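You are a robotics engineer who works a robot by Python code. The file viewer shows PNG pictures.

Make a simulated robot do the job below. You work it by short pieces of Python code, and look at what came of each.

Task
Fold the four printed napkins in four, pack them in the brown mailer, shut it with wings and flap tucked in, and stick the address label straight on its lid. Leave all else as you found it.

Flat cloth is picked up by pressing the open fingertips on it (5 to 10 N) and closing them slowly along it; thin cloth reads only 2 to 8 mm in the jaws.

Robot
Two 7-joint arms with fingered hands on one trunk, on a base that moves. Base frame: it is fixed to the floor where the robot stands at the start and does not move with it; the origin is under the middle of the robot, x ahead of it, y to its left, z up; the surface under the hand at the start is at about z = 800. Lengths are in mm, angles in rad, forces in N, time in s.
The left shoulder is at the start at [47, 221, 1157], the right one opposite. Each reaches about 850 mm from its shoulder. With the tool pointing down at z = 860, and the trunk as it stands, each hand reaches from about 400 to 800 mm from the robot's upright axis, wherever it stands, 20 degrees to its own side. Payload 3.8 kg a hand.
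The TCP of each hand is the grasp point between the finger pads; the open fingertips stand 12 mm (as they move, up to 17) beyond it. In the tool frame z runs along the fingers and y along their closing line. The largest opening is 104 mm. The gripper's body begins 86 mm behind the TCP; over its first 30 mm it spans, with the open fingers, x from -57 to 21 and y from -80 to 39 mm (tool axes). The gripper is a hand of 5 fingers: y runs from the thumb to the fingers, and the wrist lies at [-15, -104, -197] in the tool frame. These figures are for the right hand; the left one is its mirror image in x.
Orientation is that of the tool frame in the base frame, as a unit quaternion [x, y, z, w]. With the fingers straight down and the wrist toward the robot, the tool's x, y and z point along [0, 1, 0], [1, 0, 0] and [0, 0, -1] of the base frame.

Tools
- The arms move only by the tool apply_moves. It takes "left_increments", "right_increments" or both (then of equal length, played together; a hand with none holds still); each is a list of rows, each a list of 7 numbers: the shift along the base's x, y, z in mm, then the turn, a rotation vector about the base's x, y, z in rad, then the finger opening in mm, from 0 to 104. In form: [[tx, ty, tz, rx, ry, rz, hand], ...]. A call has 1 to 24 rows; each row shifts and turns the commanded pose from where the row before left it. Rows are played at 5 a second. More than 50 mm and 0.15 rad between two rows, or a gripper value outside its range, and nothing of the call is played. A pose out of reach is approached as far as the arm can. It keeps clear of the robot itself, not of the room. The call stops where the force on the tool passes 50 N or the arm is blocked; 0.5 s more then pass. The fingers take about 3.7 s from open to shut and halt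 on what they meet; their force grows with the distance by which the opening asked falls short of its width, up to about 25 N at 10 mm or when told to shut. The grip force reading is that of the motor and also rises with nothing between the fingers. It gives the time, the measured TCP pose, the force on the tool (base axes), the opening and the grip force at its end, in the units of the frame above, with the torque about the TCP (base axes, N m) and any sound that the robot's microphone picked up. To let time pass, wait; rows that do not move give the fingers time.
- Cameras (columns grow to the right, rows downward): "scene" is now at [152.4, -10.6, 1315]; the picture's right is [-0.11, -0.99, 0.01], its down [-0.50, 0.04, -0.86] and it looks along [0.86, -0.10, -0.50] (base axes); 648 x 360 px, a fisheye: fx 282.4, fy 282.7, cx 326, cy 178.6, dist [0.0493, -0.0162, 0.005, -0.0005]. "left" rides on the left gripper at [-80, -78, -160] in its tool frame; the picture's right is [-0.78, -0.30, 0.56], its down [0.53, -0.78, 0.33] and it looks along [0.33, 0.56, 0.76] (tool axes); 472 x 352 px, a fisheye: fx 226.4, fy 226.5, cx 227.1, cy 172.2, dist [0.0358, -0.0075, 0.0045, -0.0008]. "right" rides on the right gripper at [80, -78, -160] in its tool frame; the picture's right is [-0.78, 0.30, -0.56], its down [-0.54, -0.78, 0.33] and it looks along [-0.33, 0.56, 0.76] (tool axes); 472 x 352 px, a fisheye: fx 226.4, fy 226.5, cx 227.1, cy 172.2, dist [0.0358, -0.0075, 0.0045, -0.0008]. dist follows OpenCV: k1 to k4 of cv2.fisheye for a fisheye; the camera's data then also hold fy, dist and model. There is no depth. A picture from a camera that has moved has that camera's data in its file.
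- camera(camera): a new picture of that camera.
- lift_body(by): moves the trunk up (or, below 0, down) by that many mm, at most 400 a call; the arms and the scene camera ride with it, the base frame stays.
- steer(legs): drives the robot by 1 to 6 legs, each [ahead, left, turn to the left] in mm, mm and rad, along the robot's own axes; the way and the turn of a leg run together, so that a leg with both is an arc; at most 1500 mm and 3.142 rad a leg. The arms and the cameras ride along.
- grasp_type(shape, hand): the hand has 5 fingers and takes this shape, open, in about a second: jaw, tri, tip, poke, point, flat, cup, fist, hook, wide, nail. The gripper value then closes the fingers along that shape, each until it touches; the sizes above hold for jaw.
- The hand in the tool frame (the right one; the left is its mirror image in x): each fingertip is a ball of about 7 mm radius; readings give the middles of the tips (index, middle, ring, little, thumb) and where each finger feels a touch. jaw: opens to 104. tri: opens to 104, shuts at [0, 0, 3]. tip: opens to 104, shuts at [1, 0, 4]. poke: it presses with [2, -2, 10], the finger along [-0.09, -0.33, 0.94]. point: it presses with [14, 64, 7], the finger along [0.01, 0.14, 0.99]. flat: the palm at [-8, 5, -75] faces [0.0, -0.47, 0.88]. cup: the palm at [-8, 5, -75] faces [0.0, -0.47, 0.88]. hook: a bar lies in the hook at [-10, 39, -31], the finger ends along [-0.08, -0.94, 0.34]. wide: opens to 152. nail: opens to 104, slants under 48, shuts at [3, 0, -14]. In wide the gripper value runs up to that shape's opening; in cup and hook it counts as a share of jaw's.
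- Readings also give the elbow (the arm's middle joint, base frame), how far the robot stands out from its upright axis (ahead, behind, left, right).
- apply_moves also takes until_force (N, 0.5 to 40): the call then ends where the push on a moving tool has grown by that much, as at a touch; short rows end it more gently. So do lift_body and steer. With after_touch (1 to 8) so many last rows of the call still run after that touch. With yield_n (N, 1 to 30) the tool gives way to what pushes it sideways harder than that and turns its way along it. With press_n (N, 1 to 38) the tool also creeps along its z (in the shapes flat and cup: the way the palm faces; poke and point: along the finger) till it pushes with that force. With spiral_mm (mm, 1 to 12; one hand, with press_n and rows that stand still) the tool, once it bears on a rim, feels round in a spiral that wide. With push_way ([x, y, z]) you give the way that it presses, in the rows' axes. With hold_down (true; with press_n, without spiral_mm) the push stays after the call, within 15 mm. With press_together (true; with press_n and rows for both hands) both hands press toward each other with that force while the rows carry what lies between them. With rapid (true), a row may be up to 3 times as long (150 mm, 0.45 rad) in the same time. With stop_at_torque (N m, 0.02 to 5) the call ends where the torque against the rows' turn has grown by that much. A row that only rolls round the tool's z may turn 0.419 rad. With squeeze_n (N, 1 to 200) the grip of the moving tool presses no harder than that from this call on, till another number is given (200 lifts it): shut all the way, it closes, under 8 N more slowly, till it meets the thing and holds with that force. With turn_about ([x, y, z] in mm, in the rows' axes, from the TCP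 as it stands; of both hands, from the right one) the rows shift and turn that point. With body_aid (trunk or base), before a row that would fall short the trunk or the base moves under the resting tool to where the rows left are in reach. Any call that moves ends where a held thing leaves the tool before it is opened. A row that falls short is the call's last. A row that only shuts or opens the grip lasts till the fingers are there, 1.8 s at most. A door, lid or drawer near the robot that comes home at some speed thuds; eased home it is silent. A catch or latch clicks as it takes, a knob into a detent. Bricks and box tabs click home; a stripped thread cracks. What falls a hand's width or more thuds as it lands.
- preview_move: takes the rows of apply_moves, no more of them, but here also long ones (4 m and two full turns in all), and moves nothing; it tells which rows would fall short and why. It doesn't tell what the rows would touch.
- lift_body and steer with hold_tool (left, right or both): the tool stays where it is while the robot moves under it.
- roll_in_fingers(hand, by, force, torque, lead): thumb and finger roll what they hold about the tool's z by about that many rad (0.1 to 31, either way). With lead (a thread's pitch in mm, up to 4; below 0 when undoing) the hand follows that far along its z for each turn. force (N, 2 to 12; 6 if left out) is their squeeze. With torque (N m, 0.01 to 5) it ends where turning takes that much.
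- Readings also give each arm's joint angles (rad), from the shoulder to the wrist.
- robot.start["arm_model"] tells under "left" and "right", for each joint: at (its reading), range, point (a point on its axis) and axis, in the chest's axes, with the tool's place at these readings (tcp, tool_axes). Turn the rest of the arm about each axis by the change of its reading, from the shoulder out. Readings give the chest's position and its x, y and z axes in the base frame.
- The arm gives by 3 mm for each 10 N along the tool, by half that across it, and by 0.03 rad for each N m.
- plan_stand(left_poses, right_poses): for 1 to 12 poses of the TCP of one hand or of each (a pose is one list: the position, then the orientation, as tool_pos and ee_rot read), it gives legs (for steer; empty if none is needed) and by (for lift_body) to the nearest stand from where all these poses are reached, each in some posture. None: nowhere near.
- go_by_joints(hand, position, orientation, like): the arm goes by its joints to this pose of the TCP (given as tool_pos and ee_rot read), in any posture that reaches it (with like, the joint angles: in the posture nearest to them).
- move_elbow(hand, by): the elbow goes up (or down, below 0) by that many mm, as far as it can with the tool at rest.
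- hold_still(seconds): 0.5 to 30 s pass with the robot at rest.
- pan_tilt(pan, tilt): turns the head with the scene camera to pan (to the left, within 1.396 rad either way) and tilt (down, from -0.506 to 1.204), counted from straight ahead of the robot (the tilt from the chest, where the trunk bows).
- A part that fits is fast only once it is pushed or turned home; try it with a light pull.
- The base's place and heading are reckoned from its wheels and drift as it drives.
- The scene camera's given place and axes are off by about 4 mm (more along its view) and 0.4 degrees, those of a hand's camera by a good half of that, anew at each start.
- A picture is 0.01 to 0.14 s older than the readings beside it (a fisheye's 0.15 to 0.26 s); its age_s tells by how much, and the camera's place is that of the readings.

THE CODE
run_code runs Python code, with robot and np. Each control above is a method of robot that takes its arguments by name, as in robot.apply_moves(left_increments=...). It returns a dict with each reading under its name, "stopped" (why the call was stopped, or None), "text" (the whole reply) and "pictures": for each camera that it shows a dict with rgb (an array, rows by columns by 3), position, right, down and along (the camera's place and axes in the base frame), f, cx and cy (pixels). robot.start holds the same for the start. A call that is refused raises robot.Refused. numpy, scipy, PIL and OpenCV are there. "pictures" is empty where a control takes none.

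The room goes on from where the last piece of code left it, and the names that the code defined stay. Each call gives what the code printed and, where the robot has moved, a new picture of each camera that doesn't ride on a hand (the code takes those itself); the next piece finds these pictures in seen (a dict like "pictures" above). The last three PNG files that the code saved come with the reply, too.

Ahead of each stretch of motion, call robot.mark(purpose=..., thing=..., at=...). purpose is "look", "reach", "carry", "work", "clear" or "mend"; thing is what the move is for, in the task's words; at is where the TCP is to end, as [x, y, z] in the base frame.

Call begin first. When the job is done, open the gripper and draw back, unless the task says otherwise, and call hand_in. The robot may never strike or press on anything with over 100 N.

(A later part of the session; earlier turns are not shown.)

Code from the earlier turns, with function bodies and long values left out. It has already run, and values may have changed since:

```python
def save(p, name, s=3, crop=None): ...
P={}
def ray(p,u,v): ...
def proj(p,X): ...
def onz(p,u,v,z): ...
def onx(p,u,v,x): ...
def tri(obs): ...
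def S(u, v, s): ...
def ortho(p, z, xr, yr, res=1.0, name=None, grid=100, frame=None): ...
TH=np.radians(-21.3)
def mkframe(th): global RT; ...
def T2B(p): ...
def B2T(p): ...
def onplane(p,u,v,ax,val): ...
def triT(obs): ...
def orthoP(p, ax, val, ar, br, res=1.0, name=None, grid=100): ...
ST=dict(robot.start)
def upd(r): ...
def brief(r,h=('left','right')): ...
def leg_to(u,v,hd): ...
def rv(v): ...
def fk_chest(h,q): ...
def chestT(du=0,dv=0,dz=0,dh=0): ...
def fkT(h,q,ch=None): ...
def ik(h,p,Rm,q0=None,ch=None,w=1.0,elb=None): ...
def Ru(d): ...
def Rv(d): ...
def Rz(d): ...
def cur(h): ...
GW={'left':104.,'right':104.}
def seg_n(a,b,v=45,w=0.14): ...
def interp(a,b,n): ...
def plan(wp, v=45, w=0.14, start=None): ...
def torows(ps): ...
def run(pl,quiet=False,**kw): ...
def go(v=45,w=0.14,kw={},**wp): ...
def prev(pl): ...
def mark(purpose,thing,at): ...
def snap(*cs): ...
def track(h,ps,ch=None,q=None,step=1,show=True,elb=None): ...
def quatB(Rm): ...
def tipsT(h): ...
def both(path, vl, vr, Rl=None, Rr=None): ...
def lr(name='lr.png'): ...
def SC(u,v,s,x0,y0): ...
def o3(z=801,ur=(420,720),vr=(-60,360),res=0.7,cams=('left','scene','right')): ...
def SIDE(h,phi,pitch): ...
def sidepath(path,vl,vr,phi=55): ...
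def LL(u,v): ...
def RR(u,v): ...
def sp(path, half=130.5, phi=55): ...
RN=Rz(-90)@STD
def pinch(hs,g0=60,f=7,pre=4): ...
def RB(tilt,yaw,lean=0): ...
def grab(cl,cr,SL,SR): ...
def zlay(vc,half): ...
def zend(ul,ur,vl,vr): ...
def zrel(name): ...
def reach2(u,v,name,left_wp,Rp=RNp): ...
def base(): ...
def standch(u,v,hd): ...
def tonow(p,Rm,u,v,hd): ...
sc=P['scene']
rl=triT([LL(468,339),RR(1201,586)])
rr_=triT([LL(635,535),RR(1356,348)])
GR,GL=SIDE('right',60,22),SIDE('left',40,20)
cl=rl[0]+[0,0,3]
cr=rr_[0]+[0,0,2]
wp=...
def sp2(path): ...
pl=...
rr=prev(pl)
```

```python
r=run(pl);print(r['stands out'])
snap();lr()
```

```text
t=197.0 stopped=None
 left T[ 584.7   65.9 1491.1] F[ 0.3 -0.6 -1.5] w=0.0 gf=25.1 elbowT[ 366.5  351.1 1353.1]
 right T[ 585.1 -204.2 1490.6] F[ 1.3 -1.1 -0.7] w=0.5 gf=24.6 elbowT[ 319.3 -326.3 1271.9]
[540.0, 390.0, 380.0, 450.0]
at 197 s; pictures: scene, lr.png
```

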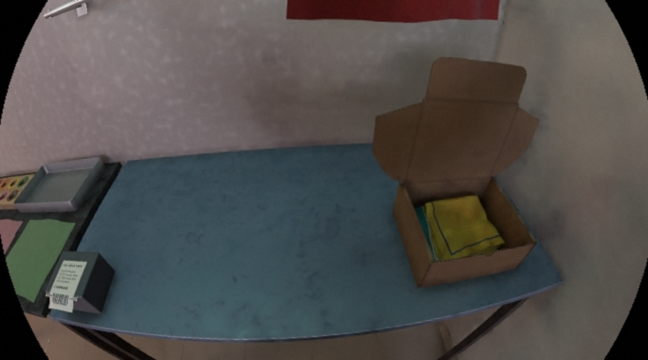

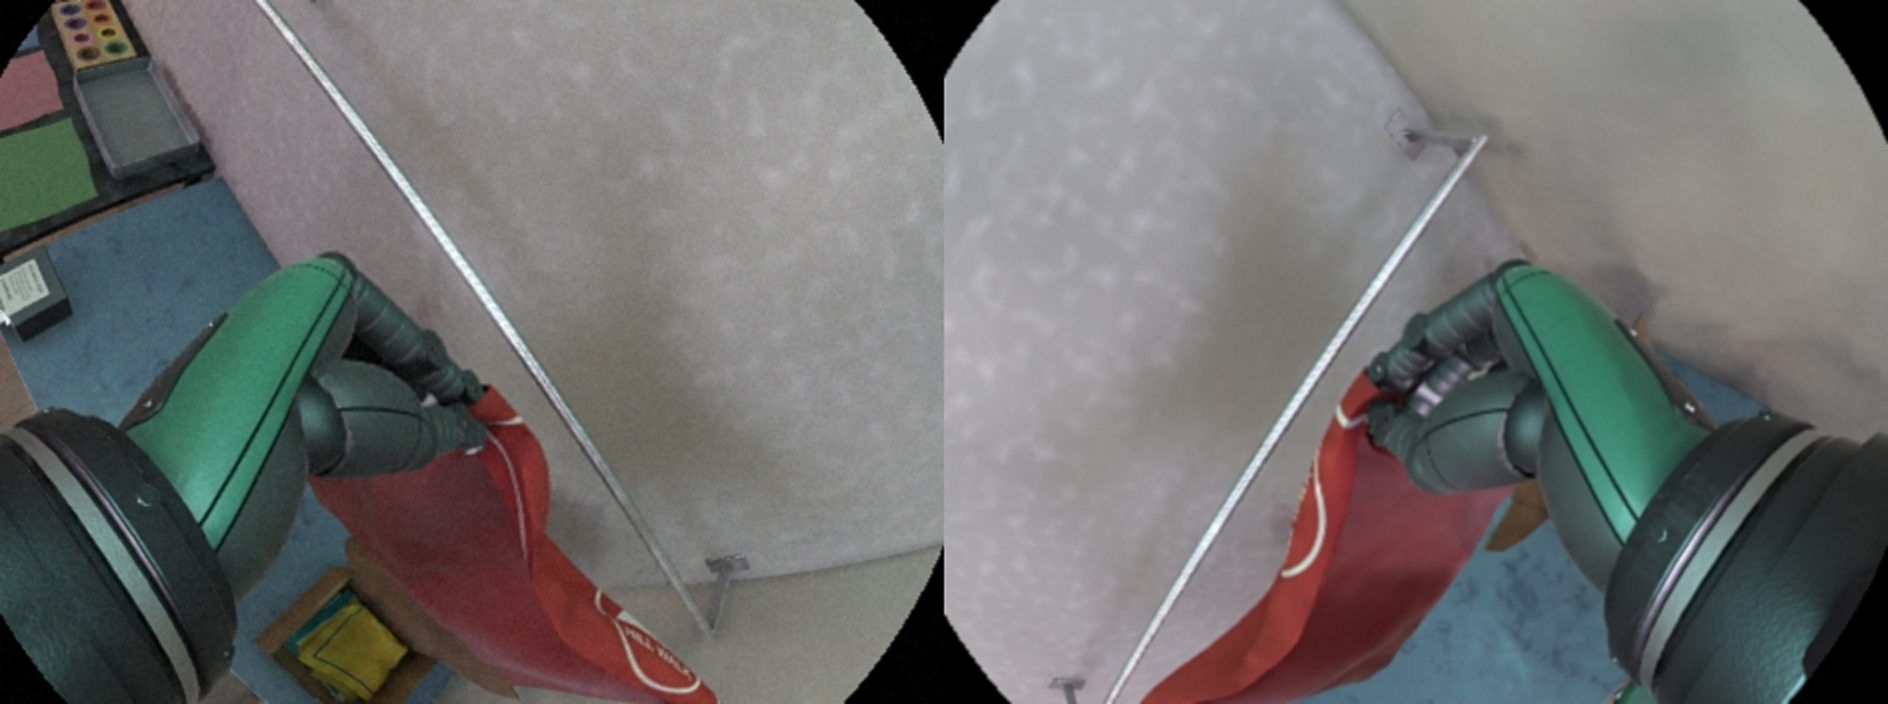

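```python
r=robot.camera(camera='scene');print(r['text'][:200])
print(ST['time'],cur('left')[0],cur('right')[0],base(),GW)
mark('carry','red napkin',(520,30,1145))
lg=leg_to(45,200,TH);print(lg)
r=robot.steer(legs=[lg]);brief(r);print(base())
snap();lr()
```

```text
taken
197.0 [ 584.7   65.9 1491.1] [ 585.1 -204.2 1490.6] (array([90.7, 73.7,  0. ]), np.float64(-0.10824486932520777)) {'left': 0.0, 'right': 0.0}
[-52.5206431224774, 123.71043393237836, 0.10824486932520777]
t=201.8 stopped=None
 left T[ 536.2  246.5 1491.2] F[ 0.1 -0.5 -1.4] w=0.0 gf=25.6 elbowT[ 289.3  504.9 1353.1]
 right T[ 565.1  -21.7 1491.9] F[ 1.  -1.1 -0.7] w=0.5 gf=25.1 elbowT[ 314.5 -173.6 1272.1]
(array([ 42.6, 200.6,   0. ]), np.float64(0.0007551306747922149))
at 202 s; pictures: scene, lr.png
```

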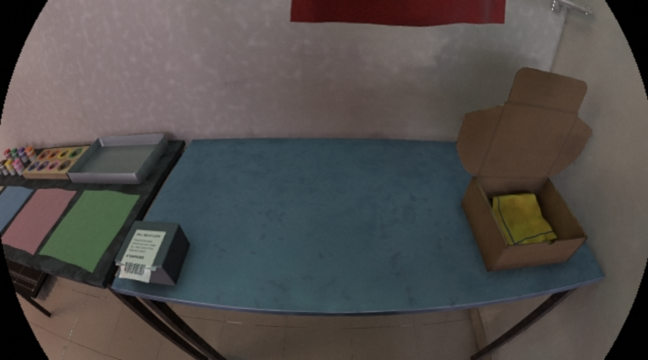

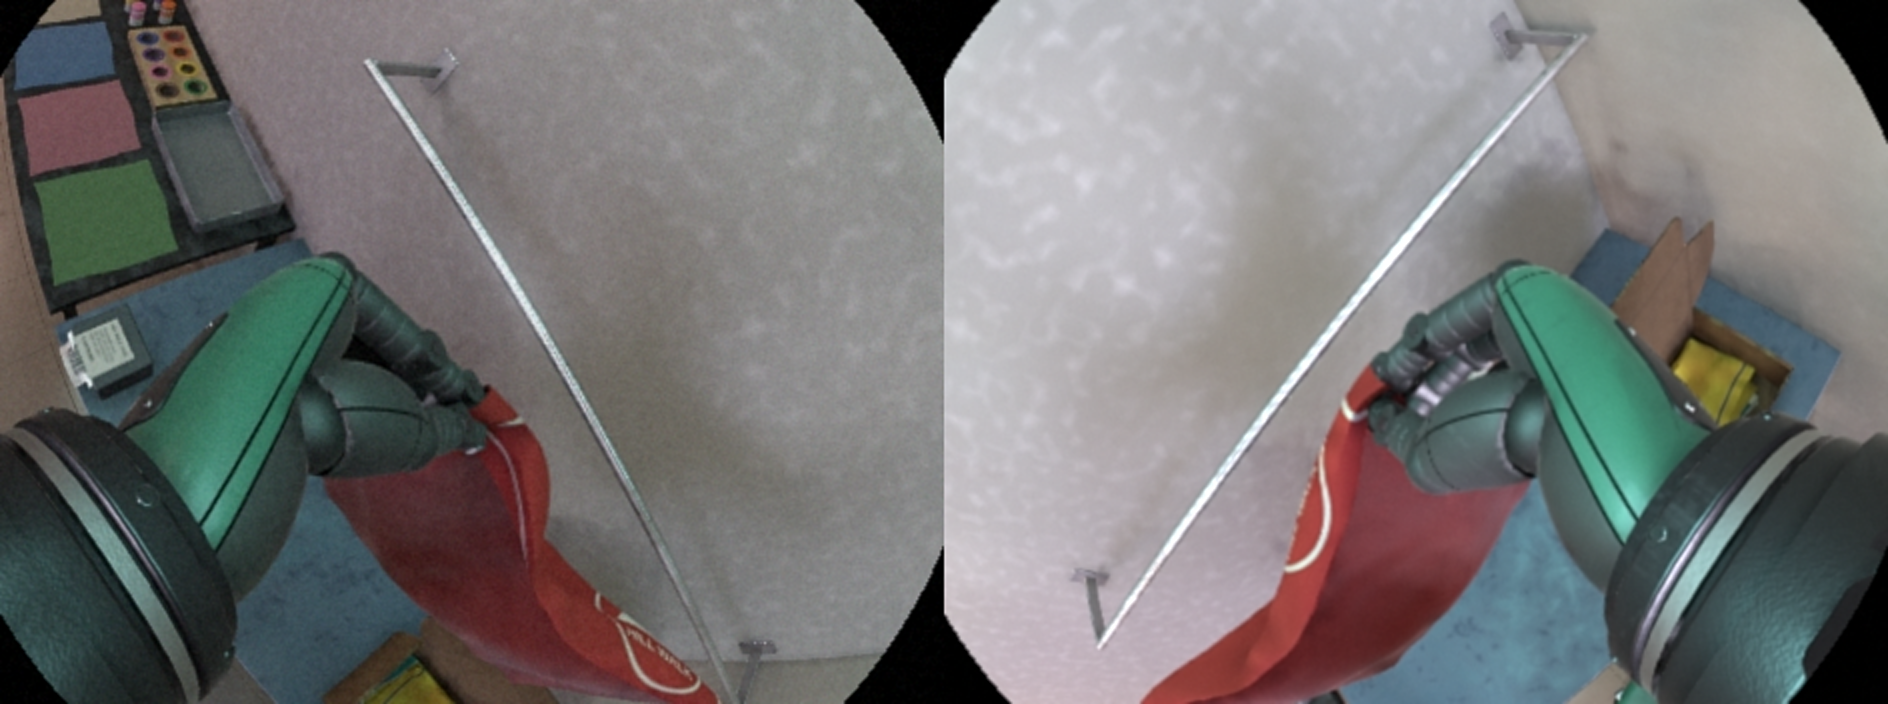

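```python
pl=plan(sp2([(545,145,1330,42,53,55,135.5,4),(520,165,1150,63,55,55,136,4)]),v=42)
rr=prev(pl)
if 'every row is in reach' in rr['text']:
    r=run(pl);print(r['left_joint angles'],r['right_joint angles'])
    snap();lr();save(P['scene'],'scene.png',4,(190,0,510,320))
```

```text
9 rows: every row is in reach
left fingertips at the last pose, as now bent (base frame): [[600.0, 85.0, 1149.0], [585.0, 90.0, 1141.0], [569.0, 98.0, 1137.0], [556.0, 111.0, 1138.0], [589.0, 84.0, 1148.0]]
right fingertips at the last pose, as now bent (base frame): [[506.0, -174.0, 1145.0], [487.0, -165.0, 1139.0], [473.0, -158.0, 1136.0], [452.0, -159.0, 1136.0], [496.0, -168.0, 1149.0]]
t=207.5 stopped=None
 left T[ 520.1  297.3 1149.7] F[ 0.1 -0.2 -0.8] w=0.0 gf=24.5 elbowT[ 302.2  612.5 1219. ]
 right T[ 521.    26.6 1149.4] F[ 1.2 -0.5 -0.5] w=0.3 gf=24.8 elbowT[ 268.4 -256.  1183.9]
[1.955, 0.819, -1.265, 2.039, 1.487, -1.798, 2.756] [1.785, 1.009, -1.072, 2.086, 1.447, -1.84, 2.583]
at 208 s; pictures: scene, lr.png, scene.png
```

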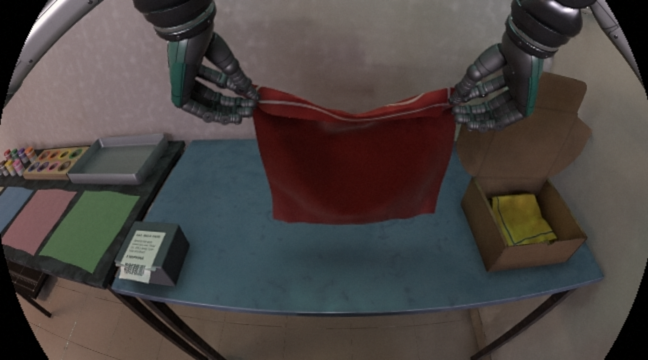

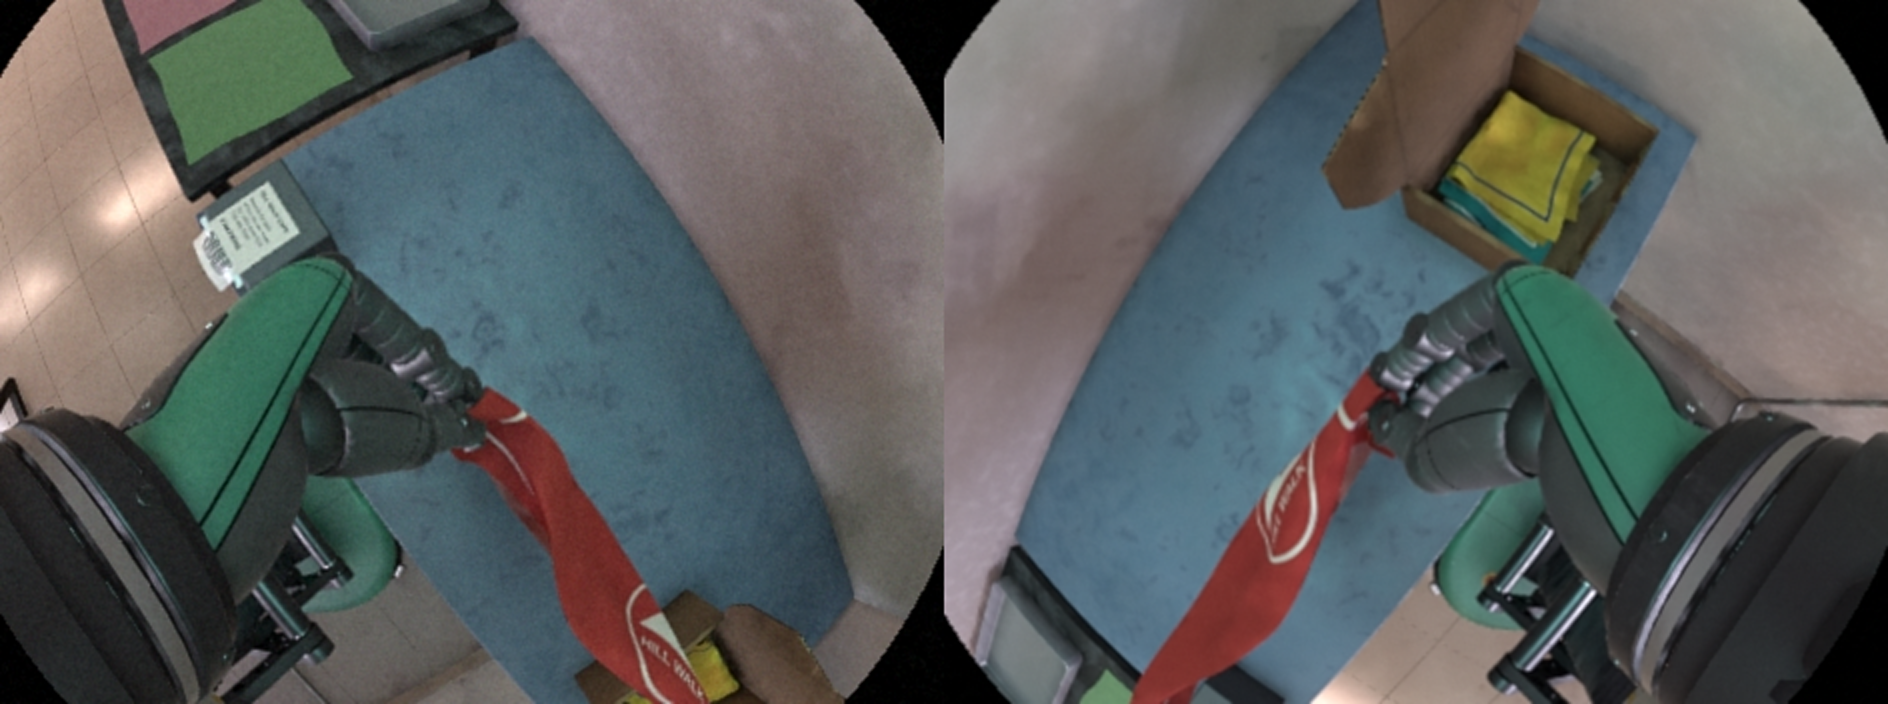

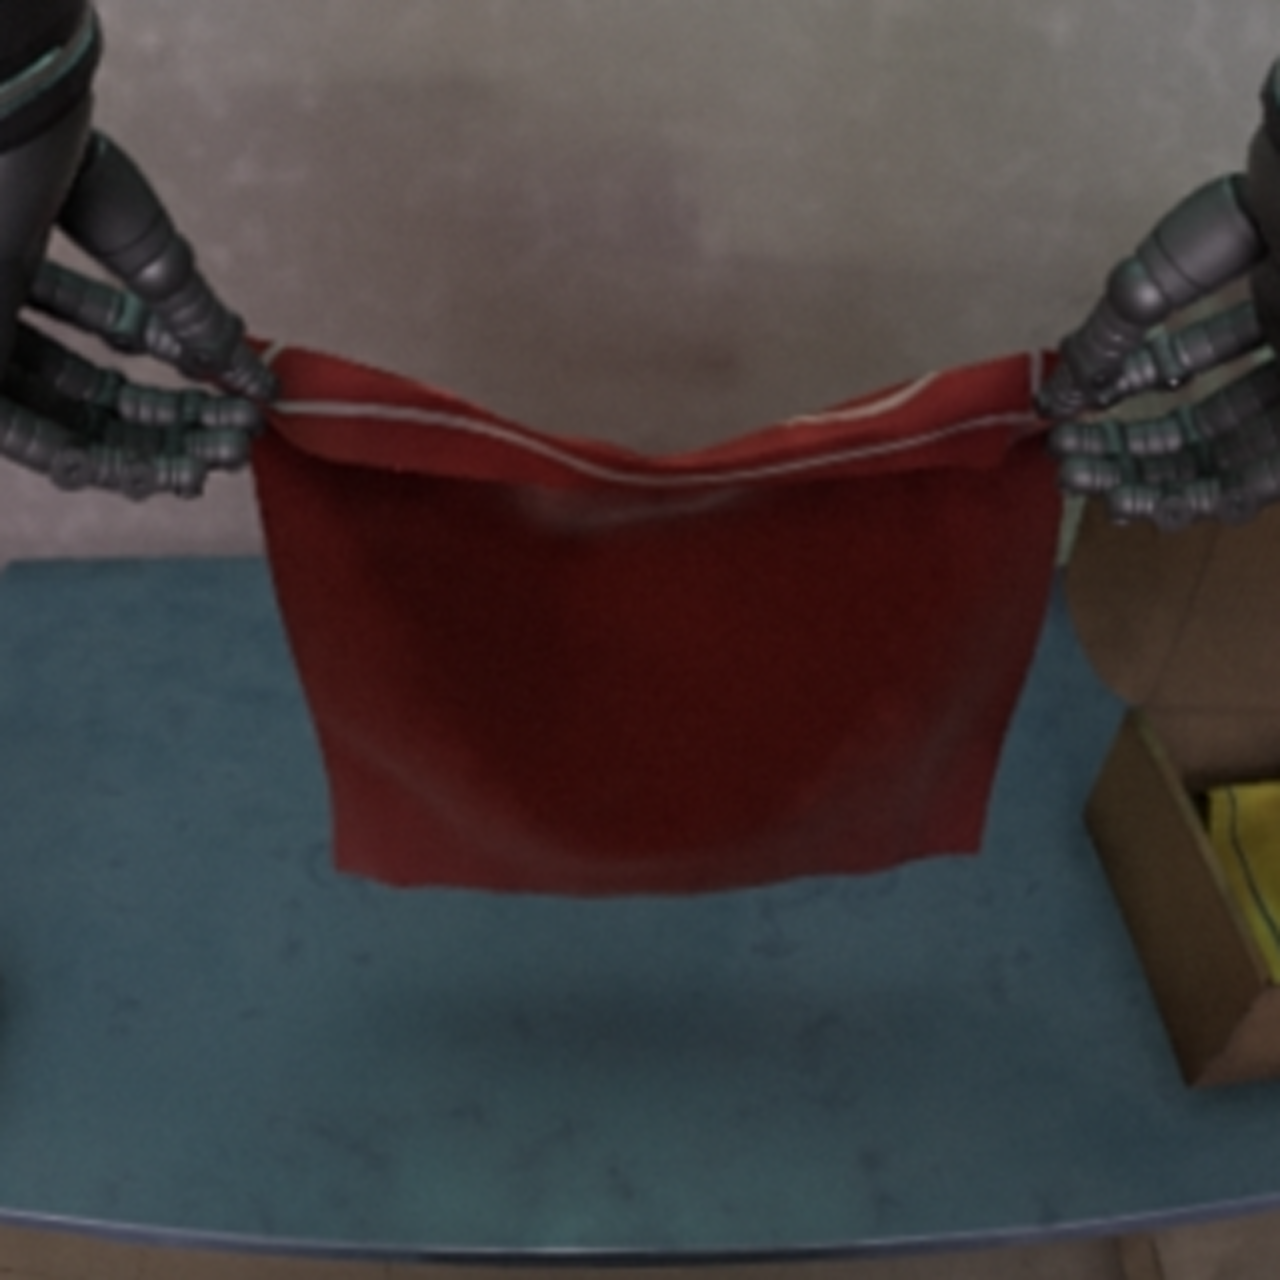

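```python
mark('work','red napkin',(498,20,828))
r=zlay(165,139.5)
snap();lr();o3(800,vr=(-30,390))
```

```text
18 rows: every row is in reach
left fingertips at the last pose, as now bent (base frame): [[662.0, 69.0, 865.0], [644.0, 73.0, 868.0], [629.0, 81.0, 874.0], [619.0, 94.0, 885.0], [652.0, 68.0, 870.0]]
right fingertips at the last pose, as now bent (base frame): [[561.0, -197.0, 861.0], [542.0, -188.0, 868.0], [528.0, -181.0, 872.0], [511.0, -184.0, 883.0], [555.0, -192.0, 871.0]]
t=212.0 stopped=None
 left T[585.2 304.2 872.1] F[-0.1  0.5 -0.3] w=0.0 gf=25.4 elbowT[ 347.5  556.2 1115.1]
 right T[585.   25.4 871.3] F[ 0.8 -0.2 -0.5] w=0.3 gf=25.2 elbowT[ 322.  -196.3 1096. ]
at 212 s; pictures: scene, lr.png, o1.png
```

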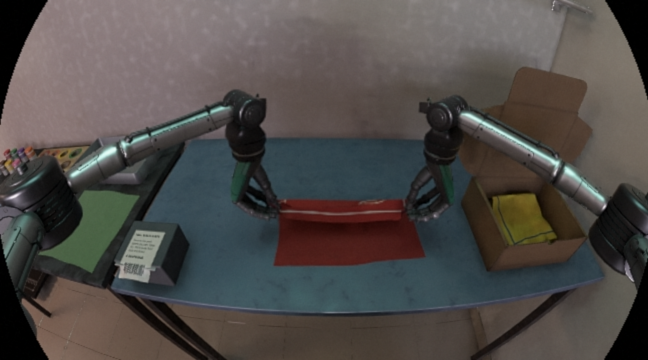

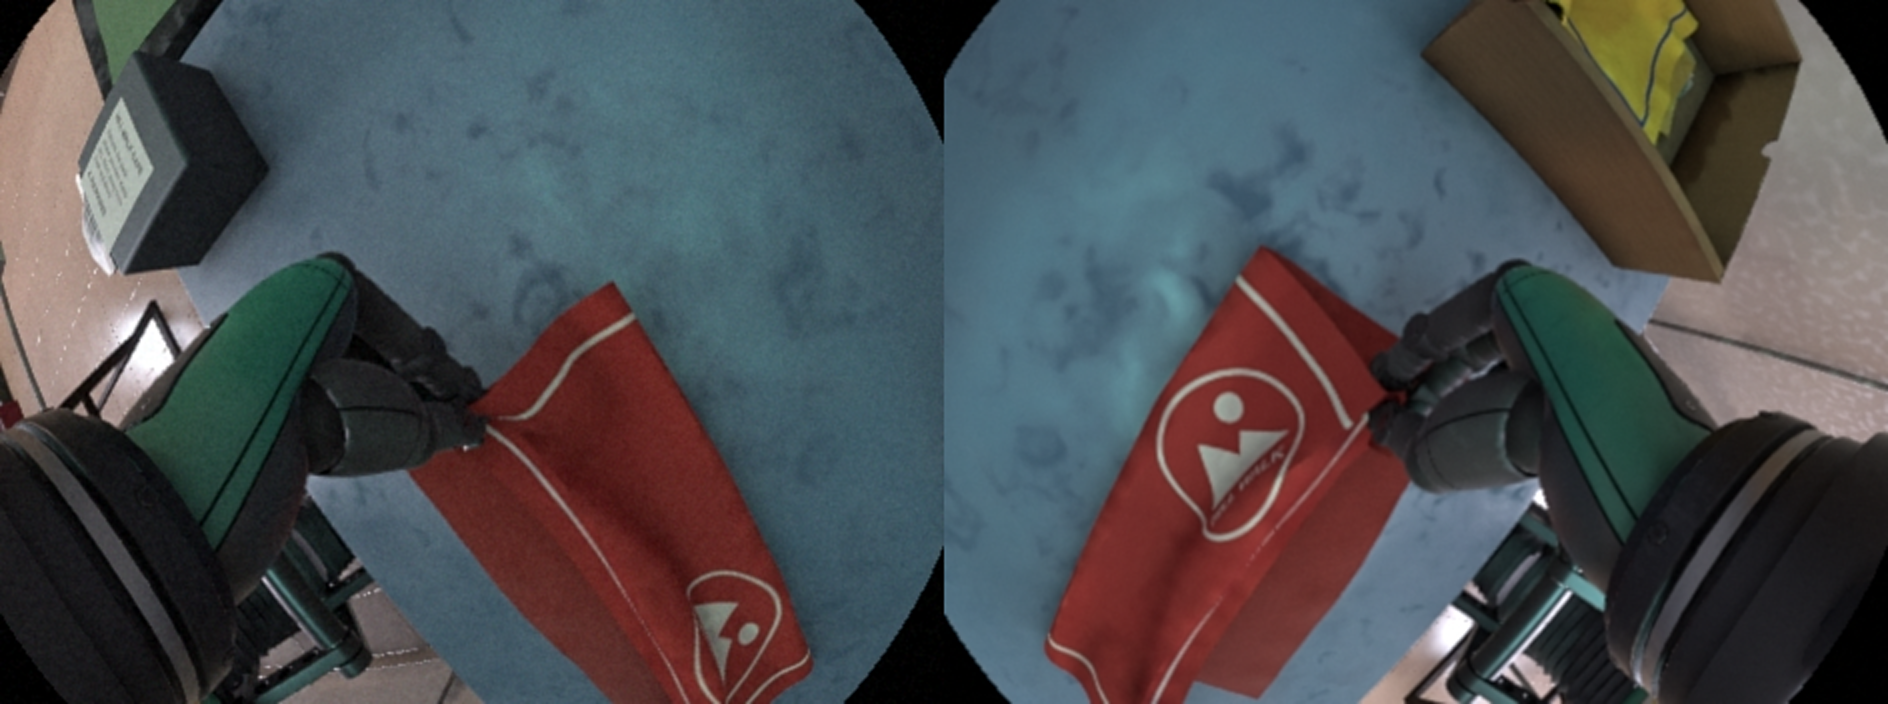

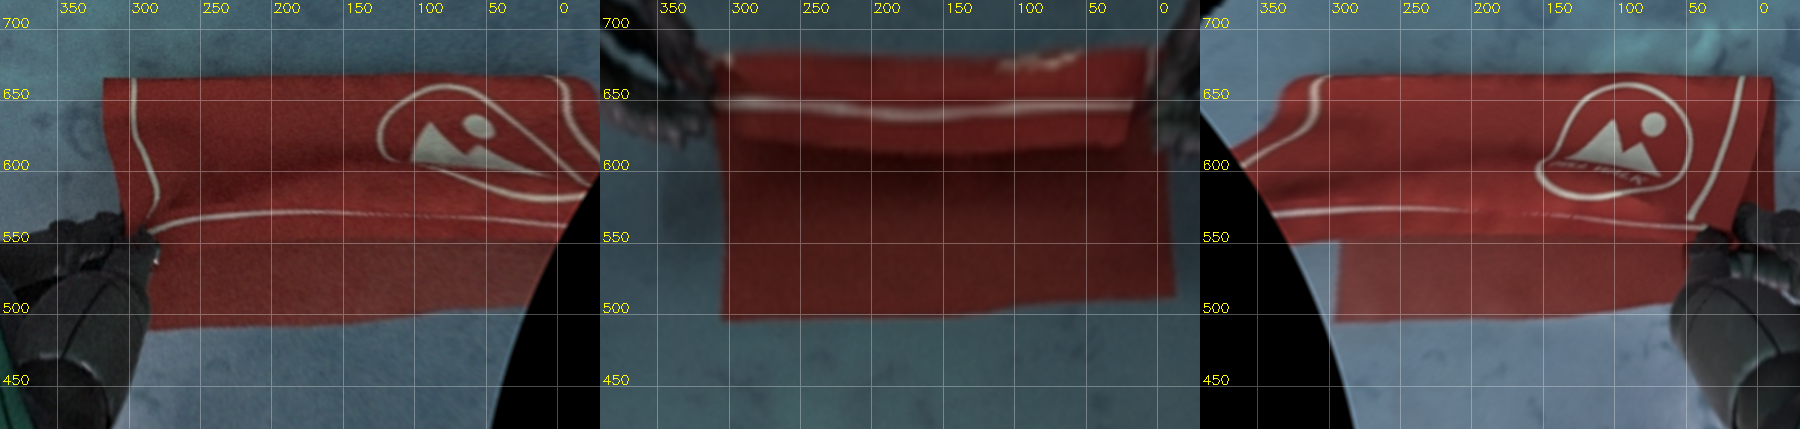

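```python
zend(512,531,284,6)
snap();lr('c1.png')
zrel('red napkin')
snap();lr();o3(802,vr=(-60,360))
```

```text
t=213.7 stopped=None
 left T[512.3 283.9 825.7] F[ 0.   0.4 -0.4] w=0.0 gf=25.3 elbowT[ 330.   579.6 1094.9]
 right T[530.8   5.9 825.8] F[ 0.9 -0.3 -0.3] w=0.3 gf=24.8 elbowT[ 287.2 -232.5 1083.9]
t=217.4 stopped=None
 left T[520.4 328.9 890.4] F[-0.2  0.6 -0.4] w=39.8 gf=0.1 elbowT[ 313.1  609.5 1121.1]
 right T[535.4 -29.4 890.7] F[ 0.6 -0.4 -0.3] w=39.0 gf=0.1 elbowT[ 273.8 -250.7 1111. ]
at 217 s; pictures: scene, c1.png, lr.png, o1.png
```

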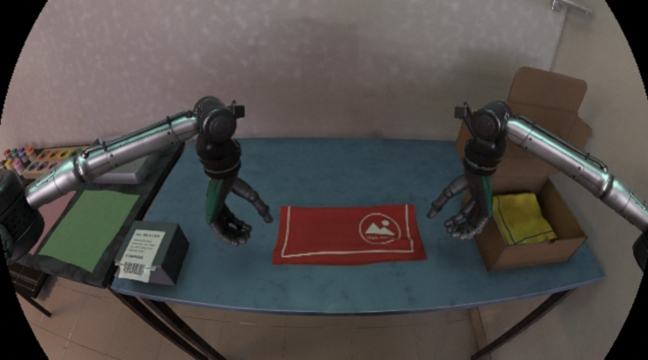

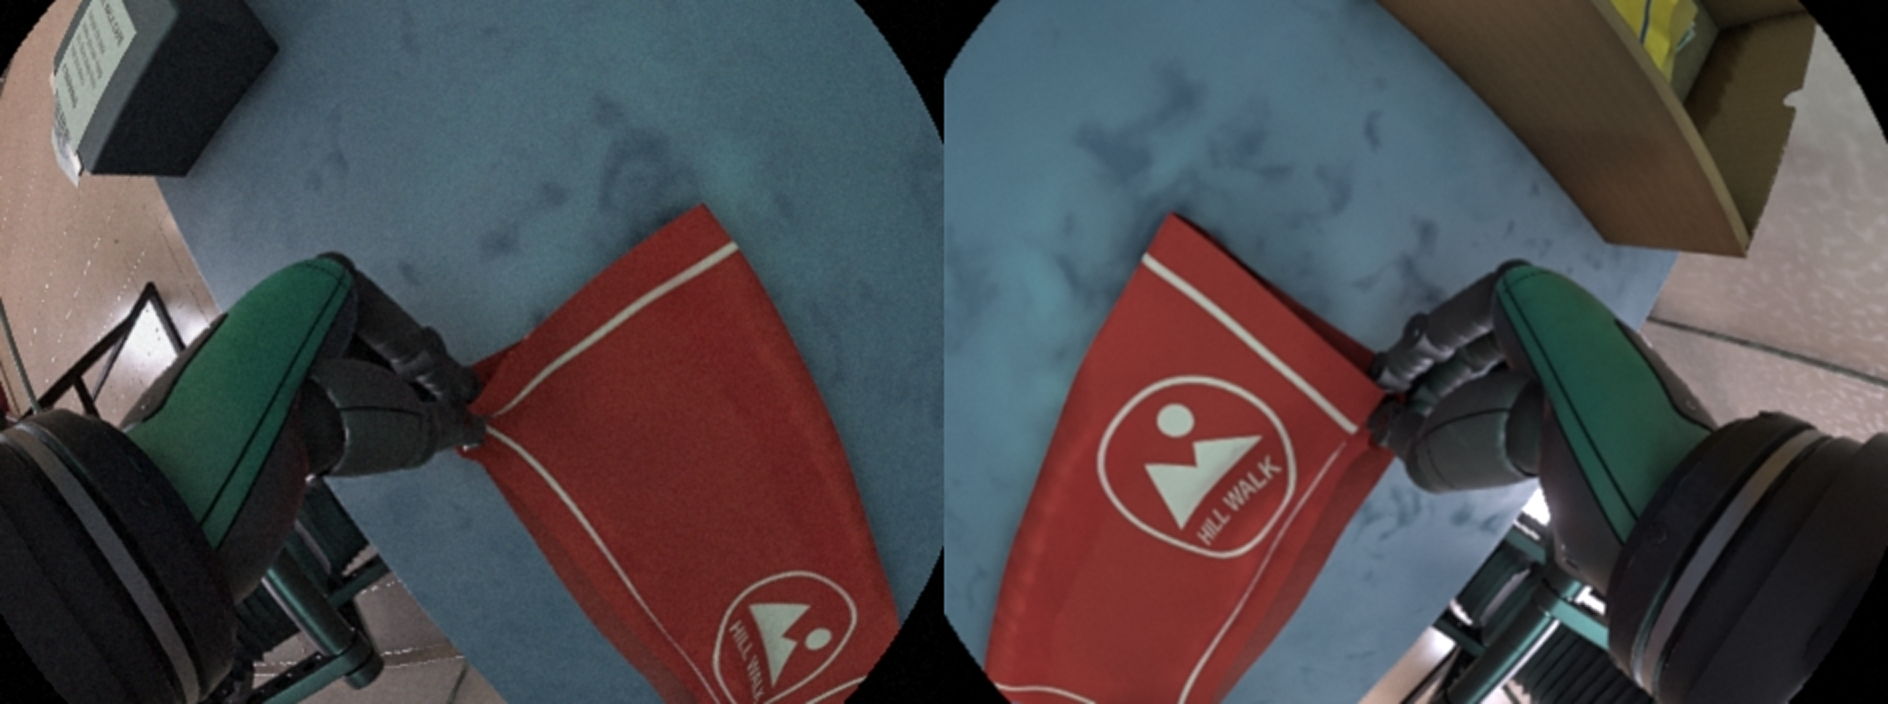

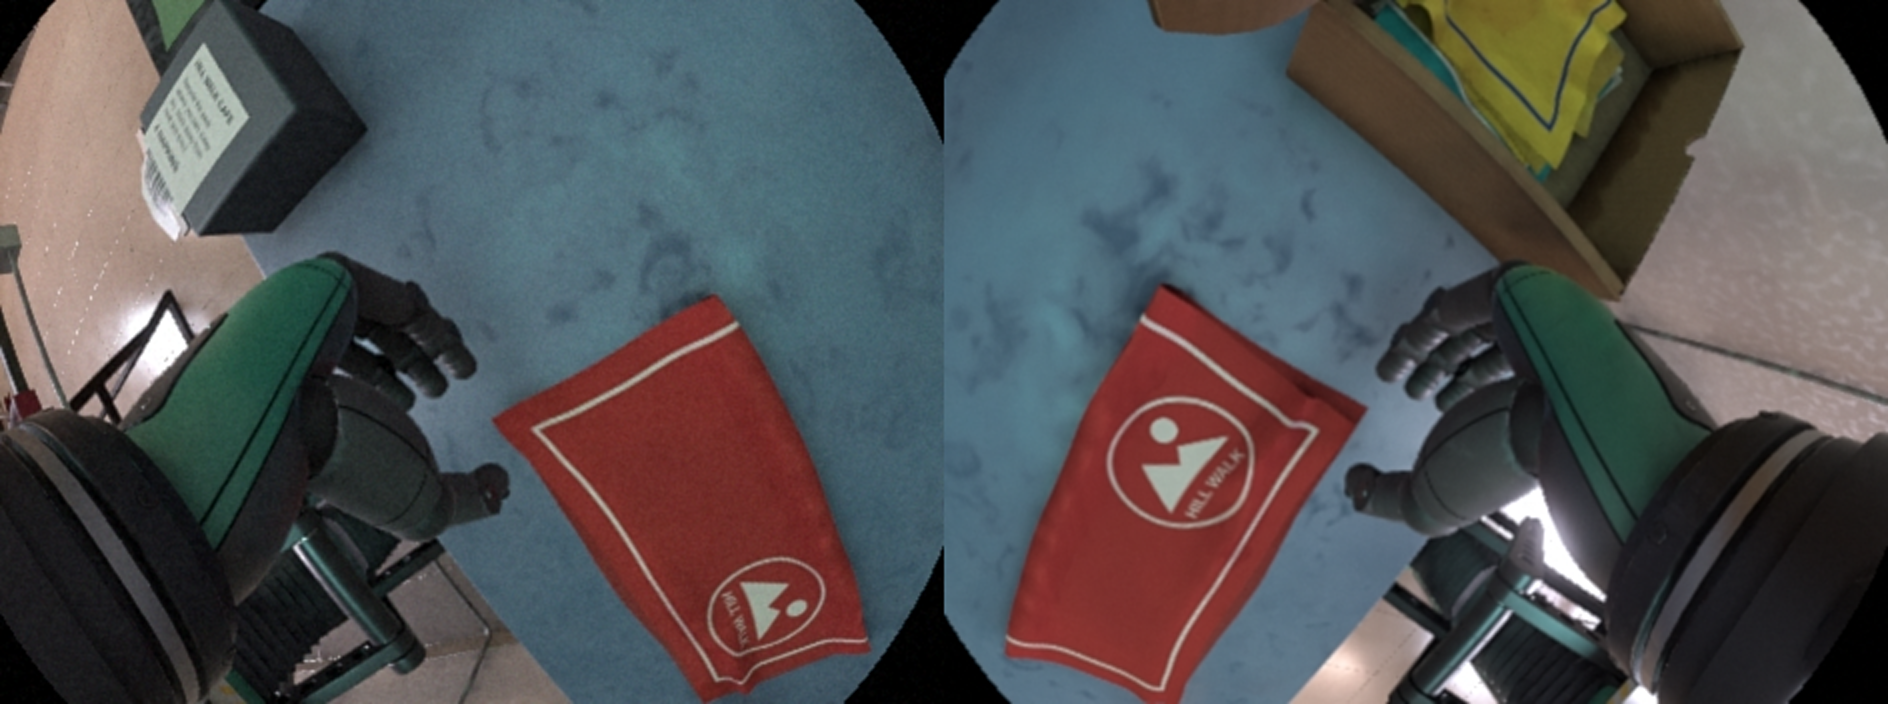

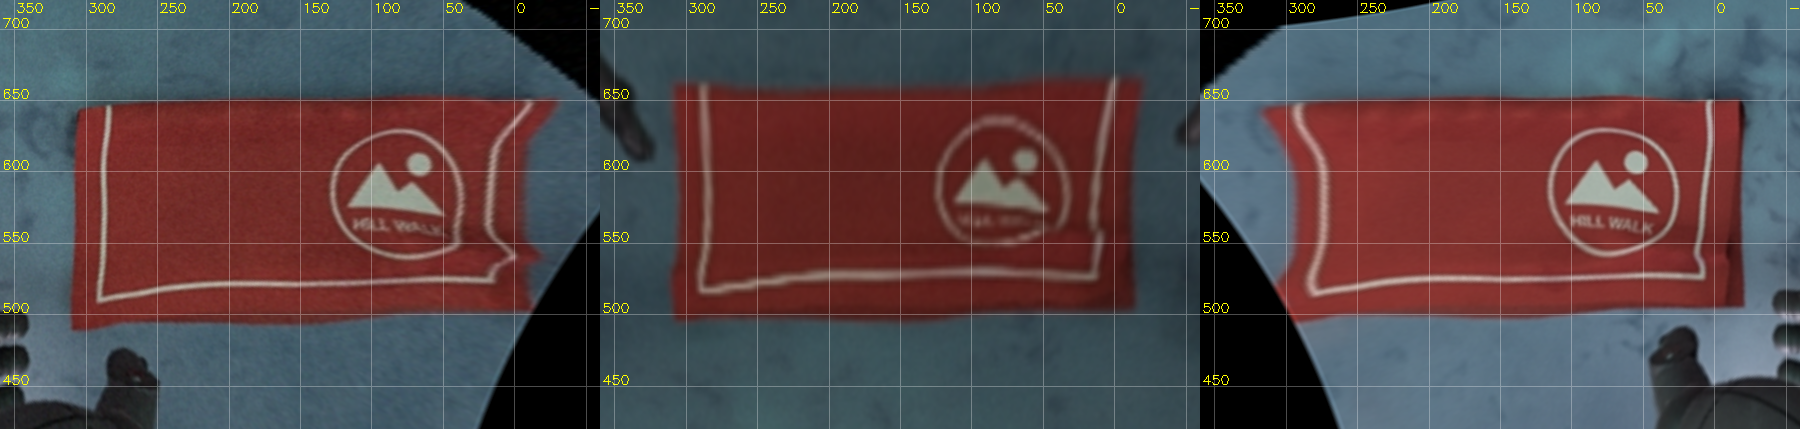

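```python
r=reach2(577,141,'red napkin',[((525,400,960),Rz(12)@SIDE('left',58,85),45),((530,440,1000),Rz(0)@SIDE('left',60,78),45),((530,450,1010),SIDE('left',60,75),45)],Rp=Rz(1.5)@Ru(-0.8)@RN)
snap('right','scene');o3(802,vr=(-60,360),cams=('scene','right'));print(tipsT('right'))
```

```text
7 rows: every row is in reach
left fingertips at the last pose, as now bent (base frame): [[674.0, 243.0, 995.0], [658.0, 249.0, 991.0], [644.0, 258.0, 989.0], [631.0, 272.0, 994.0], [644.0, 204.0, 1021.0]]
right fingertips at the last pose, as now bent (base frame): [[585.0, -106.0, 814.0], [569.0, -100.0, 814.0], [553.0, -94.0, 818.0], [538.0, -92.0, 830.0], [598.0, -52.0, 814.0]]
t=219.8 stopped=None
 right T[576.5 141.2 818.3] F[0.3 0.1 0. ] w=59.3 gf=0.0 elbowT[ 381.   -15.8 1100.2]
 left T[ 529.3  450.2 1009.8] F[ 0.2  0.2 -0.6] w=44.2 gf=0.0 elbowT[ 222.8  681.5 1162.1]
t=221.2 stopped=stopped in row 4 (right hand): the force on the tool changed by as much as was asked; the commanded pose now lies on the row's line, as far along as the tool got
 right T[577.2 141.4 811.5] F[-0.5  0.1  1.1] w=59.8 gf=0.1 elbowT[ 380.   -13.8 1096.8]
[[584.1 104.2 807.5]
 [567.4 104.4 808.1]
 [549.7 103.1 811.3]
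 [535.3 101.9 824.8]
 [575.8 178.9 807.8]]
at 221 s; pictures: scene, o1.png
```

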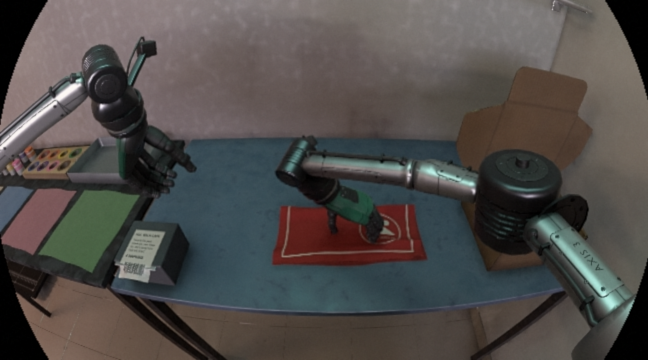

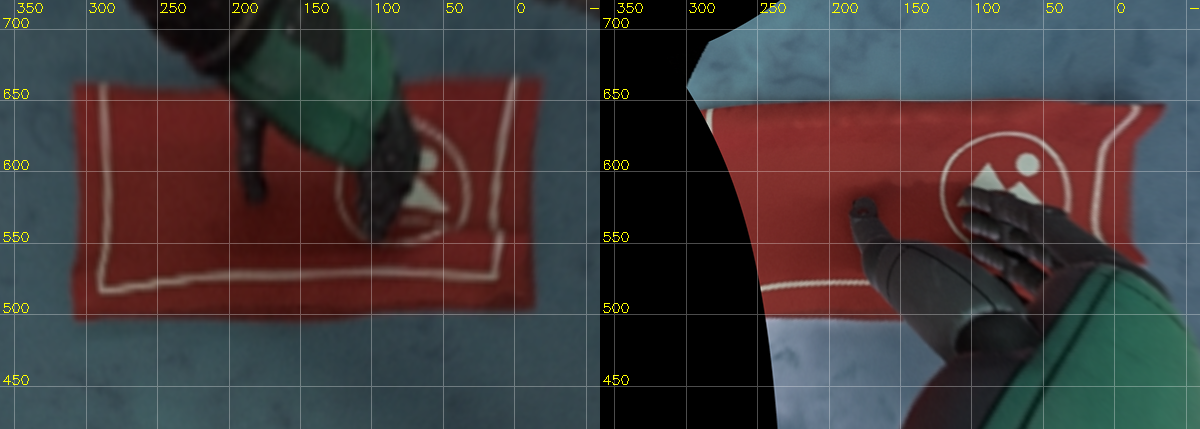

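```python
print(cur('right'), cur('left'), GW)
```

```text
(array([577.2, 141.4, 811.5]), array([[ 1.,  0.,  0.],
       [ 0., -1., -0.],
       [ 0.,  0., -1.]])) (array([ 529.1,  450.3, 1009.8]), array([[-1. ,  0.1,  0.2],
       [ 0. ,  0.9, -0.5],
       [-0.3, -0.5, -0.8]])) {'left': 45.0, 'right': 60.0}
at 221 s; pictures: none, as the robot has not moved
```

```python
mark('work','red napkin',(577,141,810)); r=pinch(['right'],f=8,pre=3)
snap();lr();o3(802,vr=(-60,360))
```

```text
t=224.7 stopped=None
 right T[577.4 141.2 810.3] F[-0.1  0.2  8.6] w=9.4 gf=24.9 elbowT[ 379.6  -13.  1095.9]
right [[4.6, 11.7, 4.3], [-11.2, 11.5, 3.0], [-28.1, 8.7, 1.1], [-42.8, 9.1, -12.9], [0.8, -1.8, -1.4]] None
at 225 s; pictures: scene, lr.png, o1.png
```

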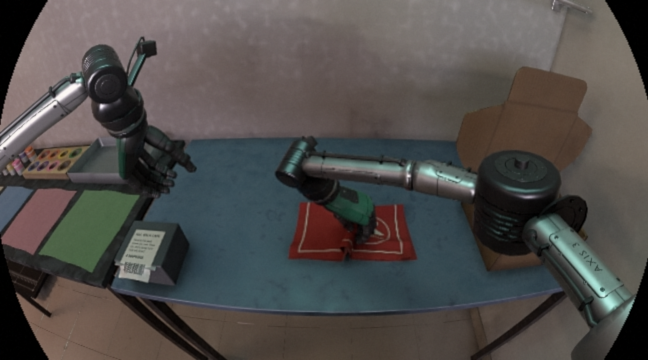

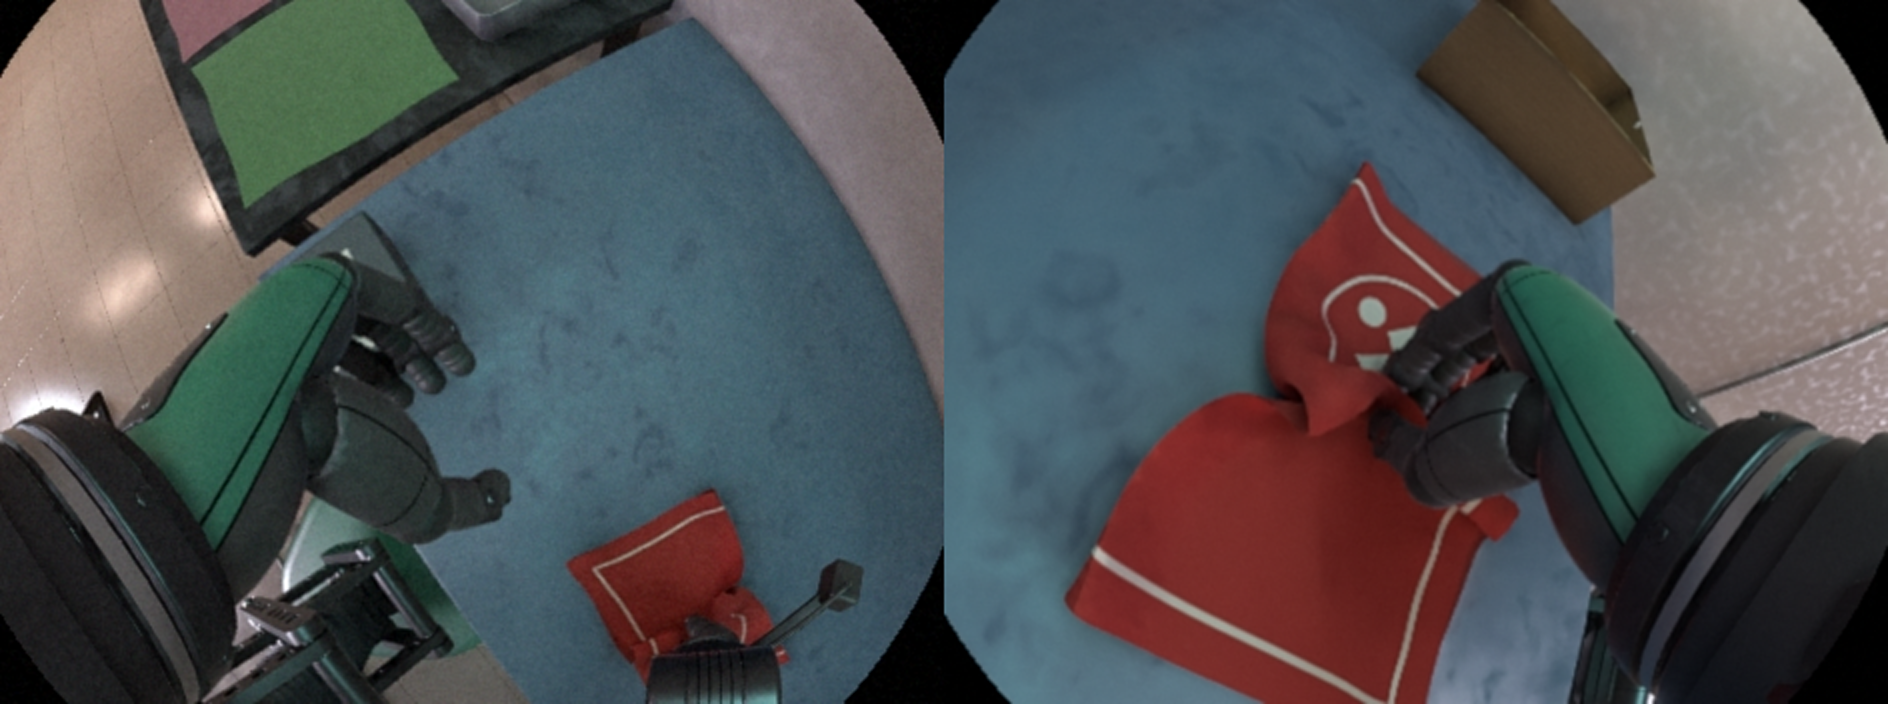

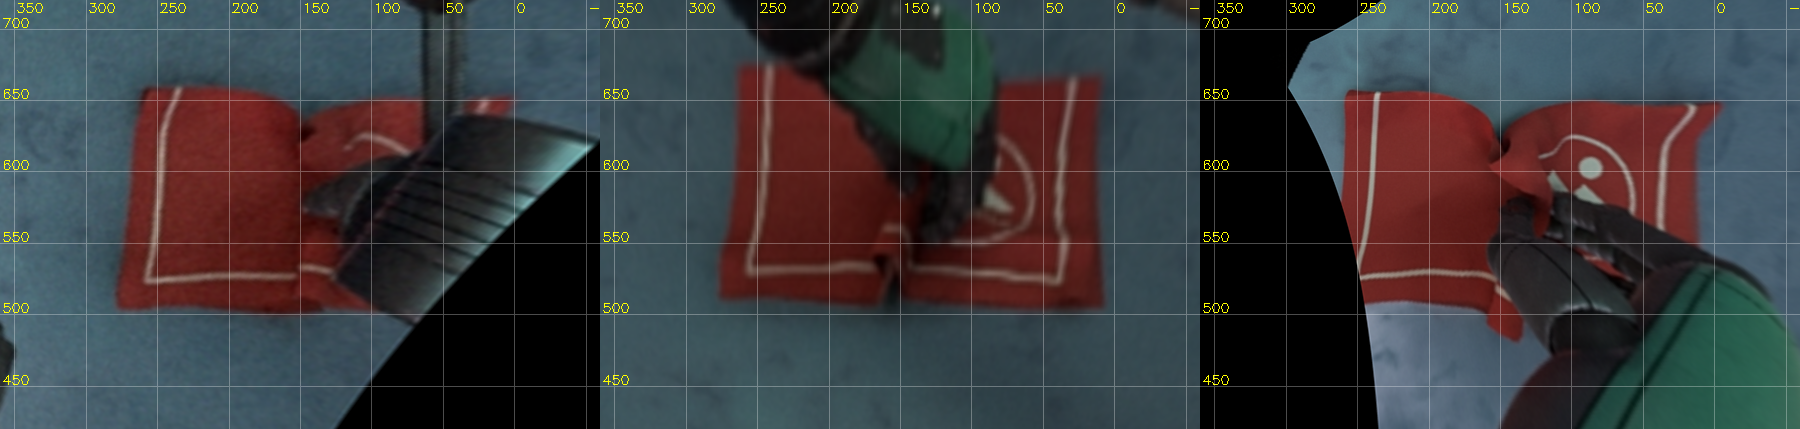

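```python
pl=plan({'right':[((577,141,835),RN,0,2),((572,132,910),RB(5,0),0,3),((566,85,988),RB(10,0,-2),0,3),((562,-80,988),RB(14,0,-4),0),((562,-165,972),RB(17,0,-5),0),((562,-232,932),RB(20,0,-5),0)]},v=34)
r=prev(pl)
if 'every row is in reach' in r['text']:
    mark('carry','red napkin',(562,-322,872))
    run(pl);snap();lr();o3(900,(420,720),(-430,-60),0.6,('right','scene'));save(P['scene'],'sc.png',4,(428,80,648,300))
```

```text
19 rows: every row is in reach
right fingertips at the last pose, as now bent (base frame): [[440.0, -432.0, 920.0], [424.0, -427.0, 920.0], [410.0, -419.0, 922.0], [394.0, -417.0, 932.0], [440.0, -420.0, 930.0]]
t=229.1 stopped=None
 right T[ 561.5 -232.4  927.8] F[ 0.5 -0.1 -0.3] w=6.2 gf=24.9 elbowT[ 212.7 -289.4 1183.9]
at 229 s; pictures: scene, lr.png, o1.png, sc.png
```

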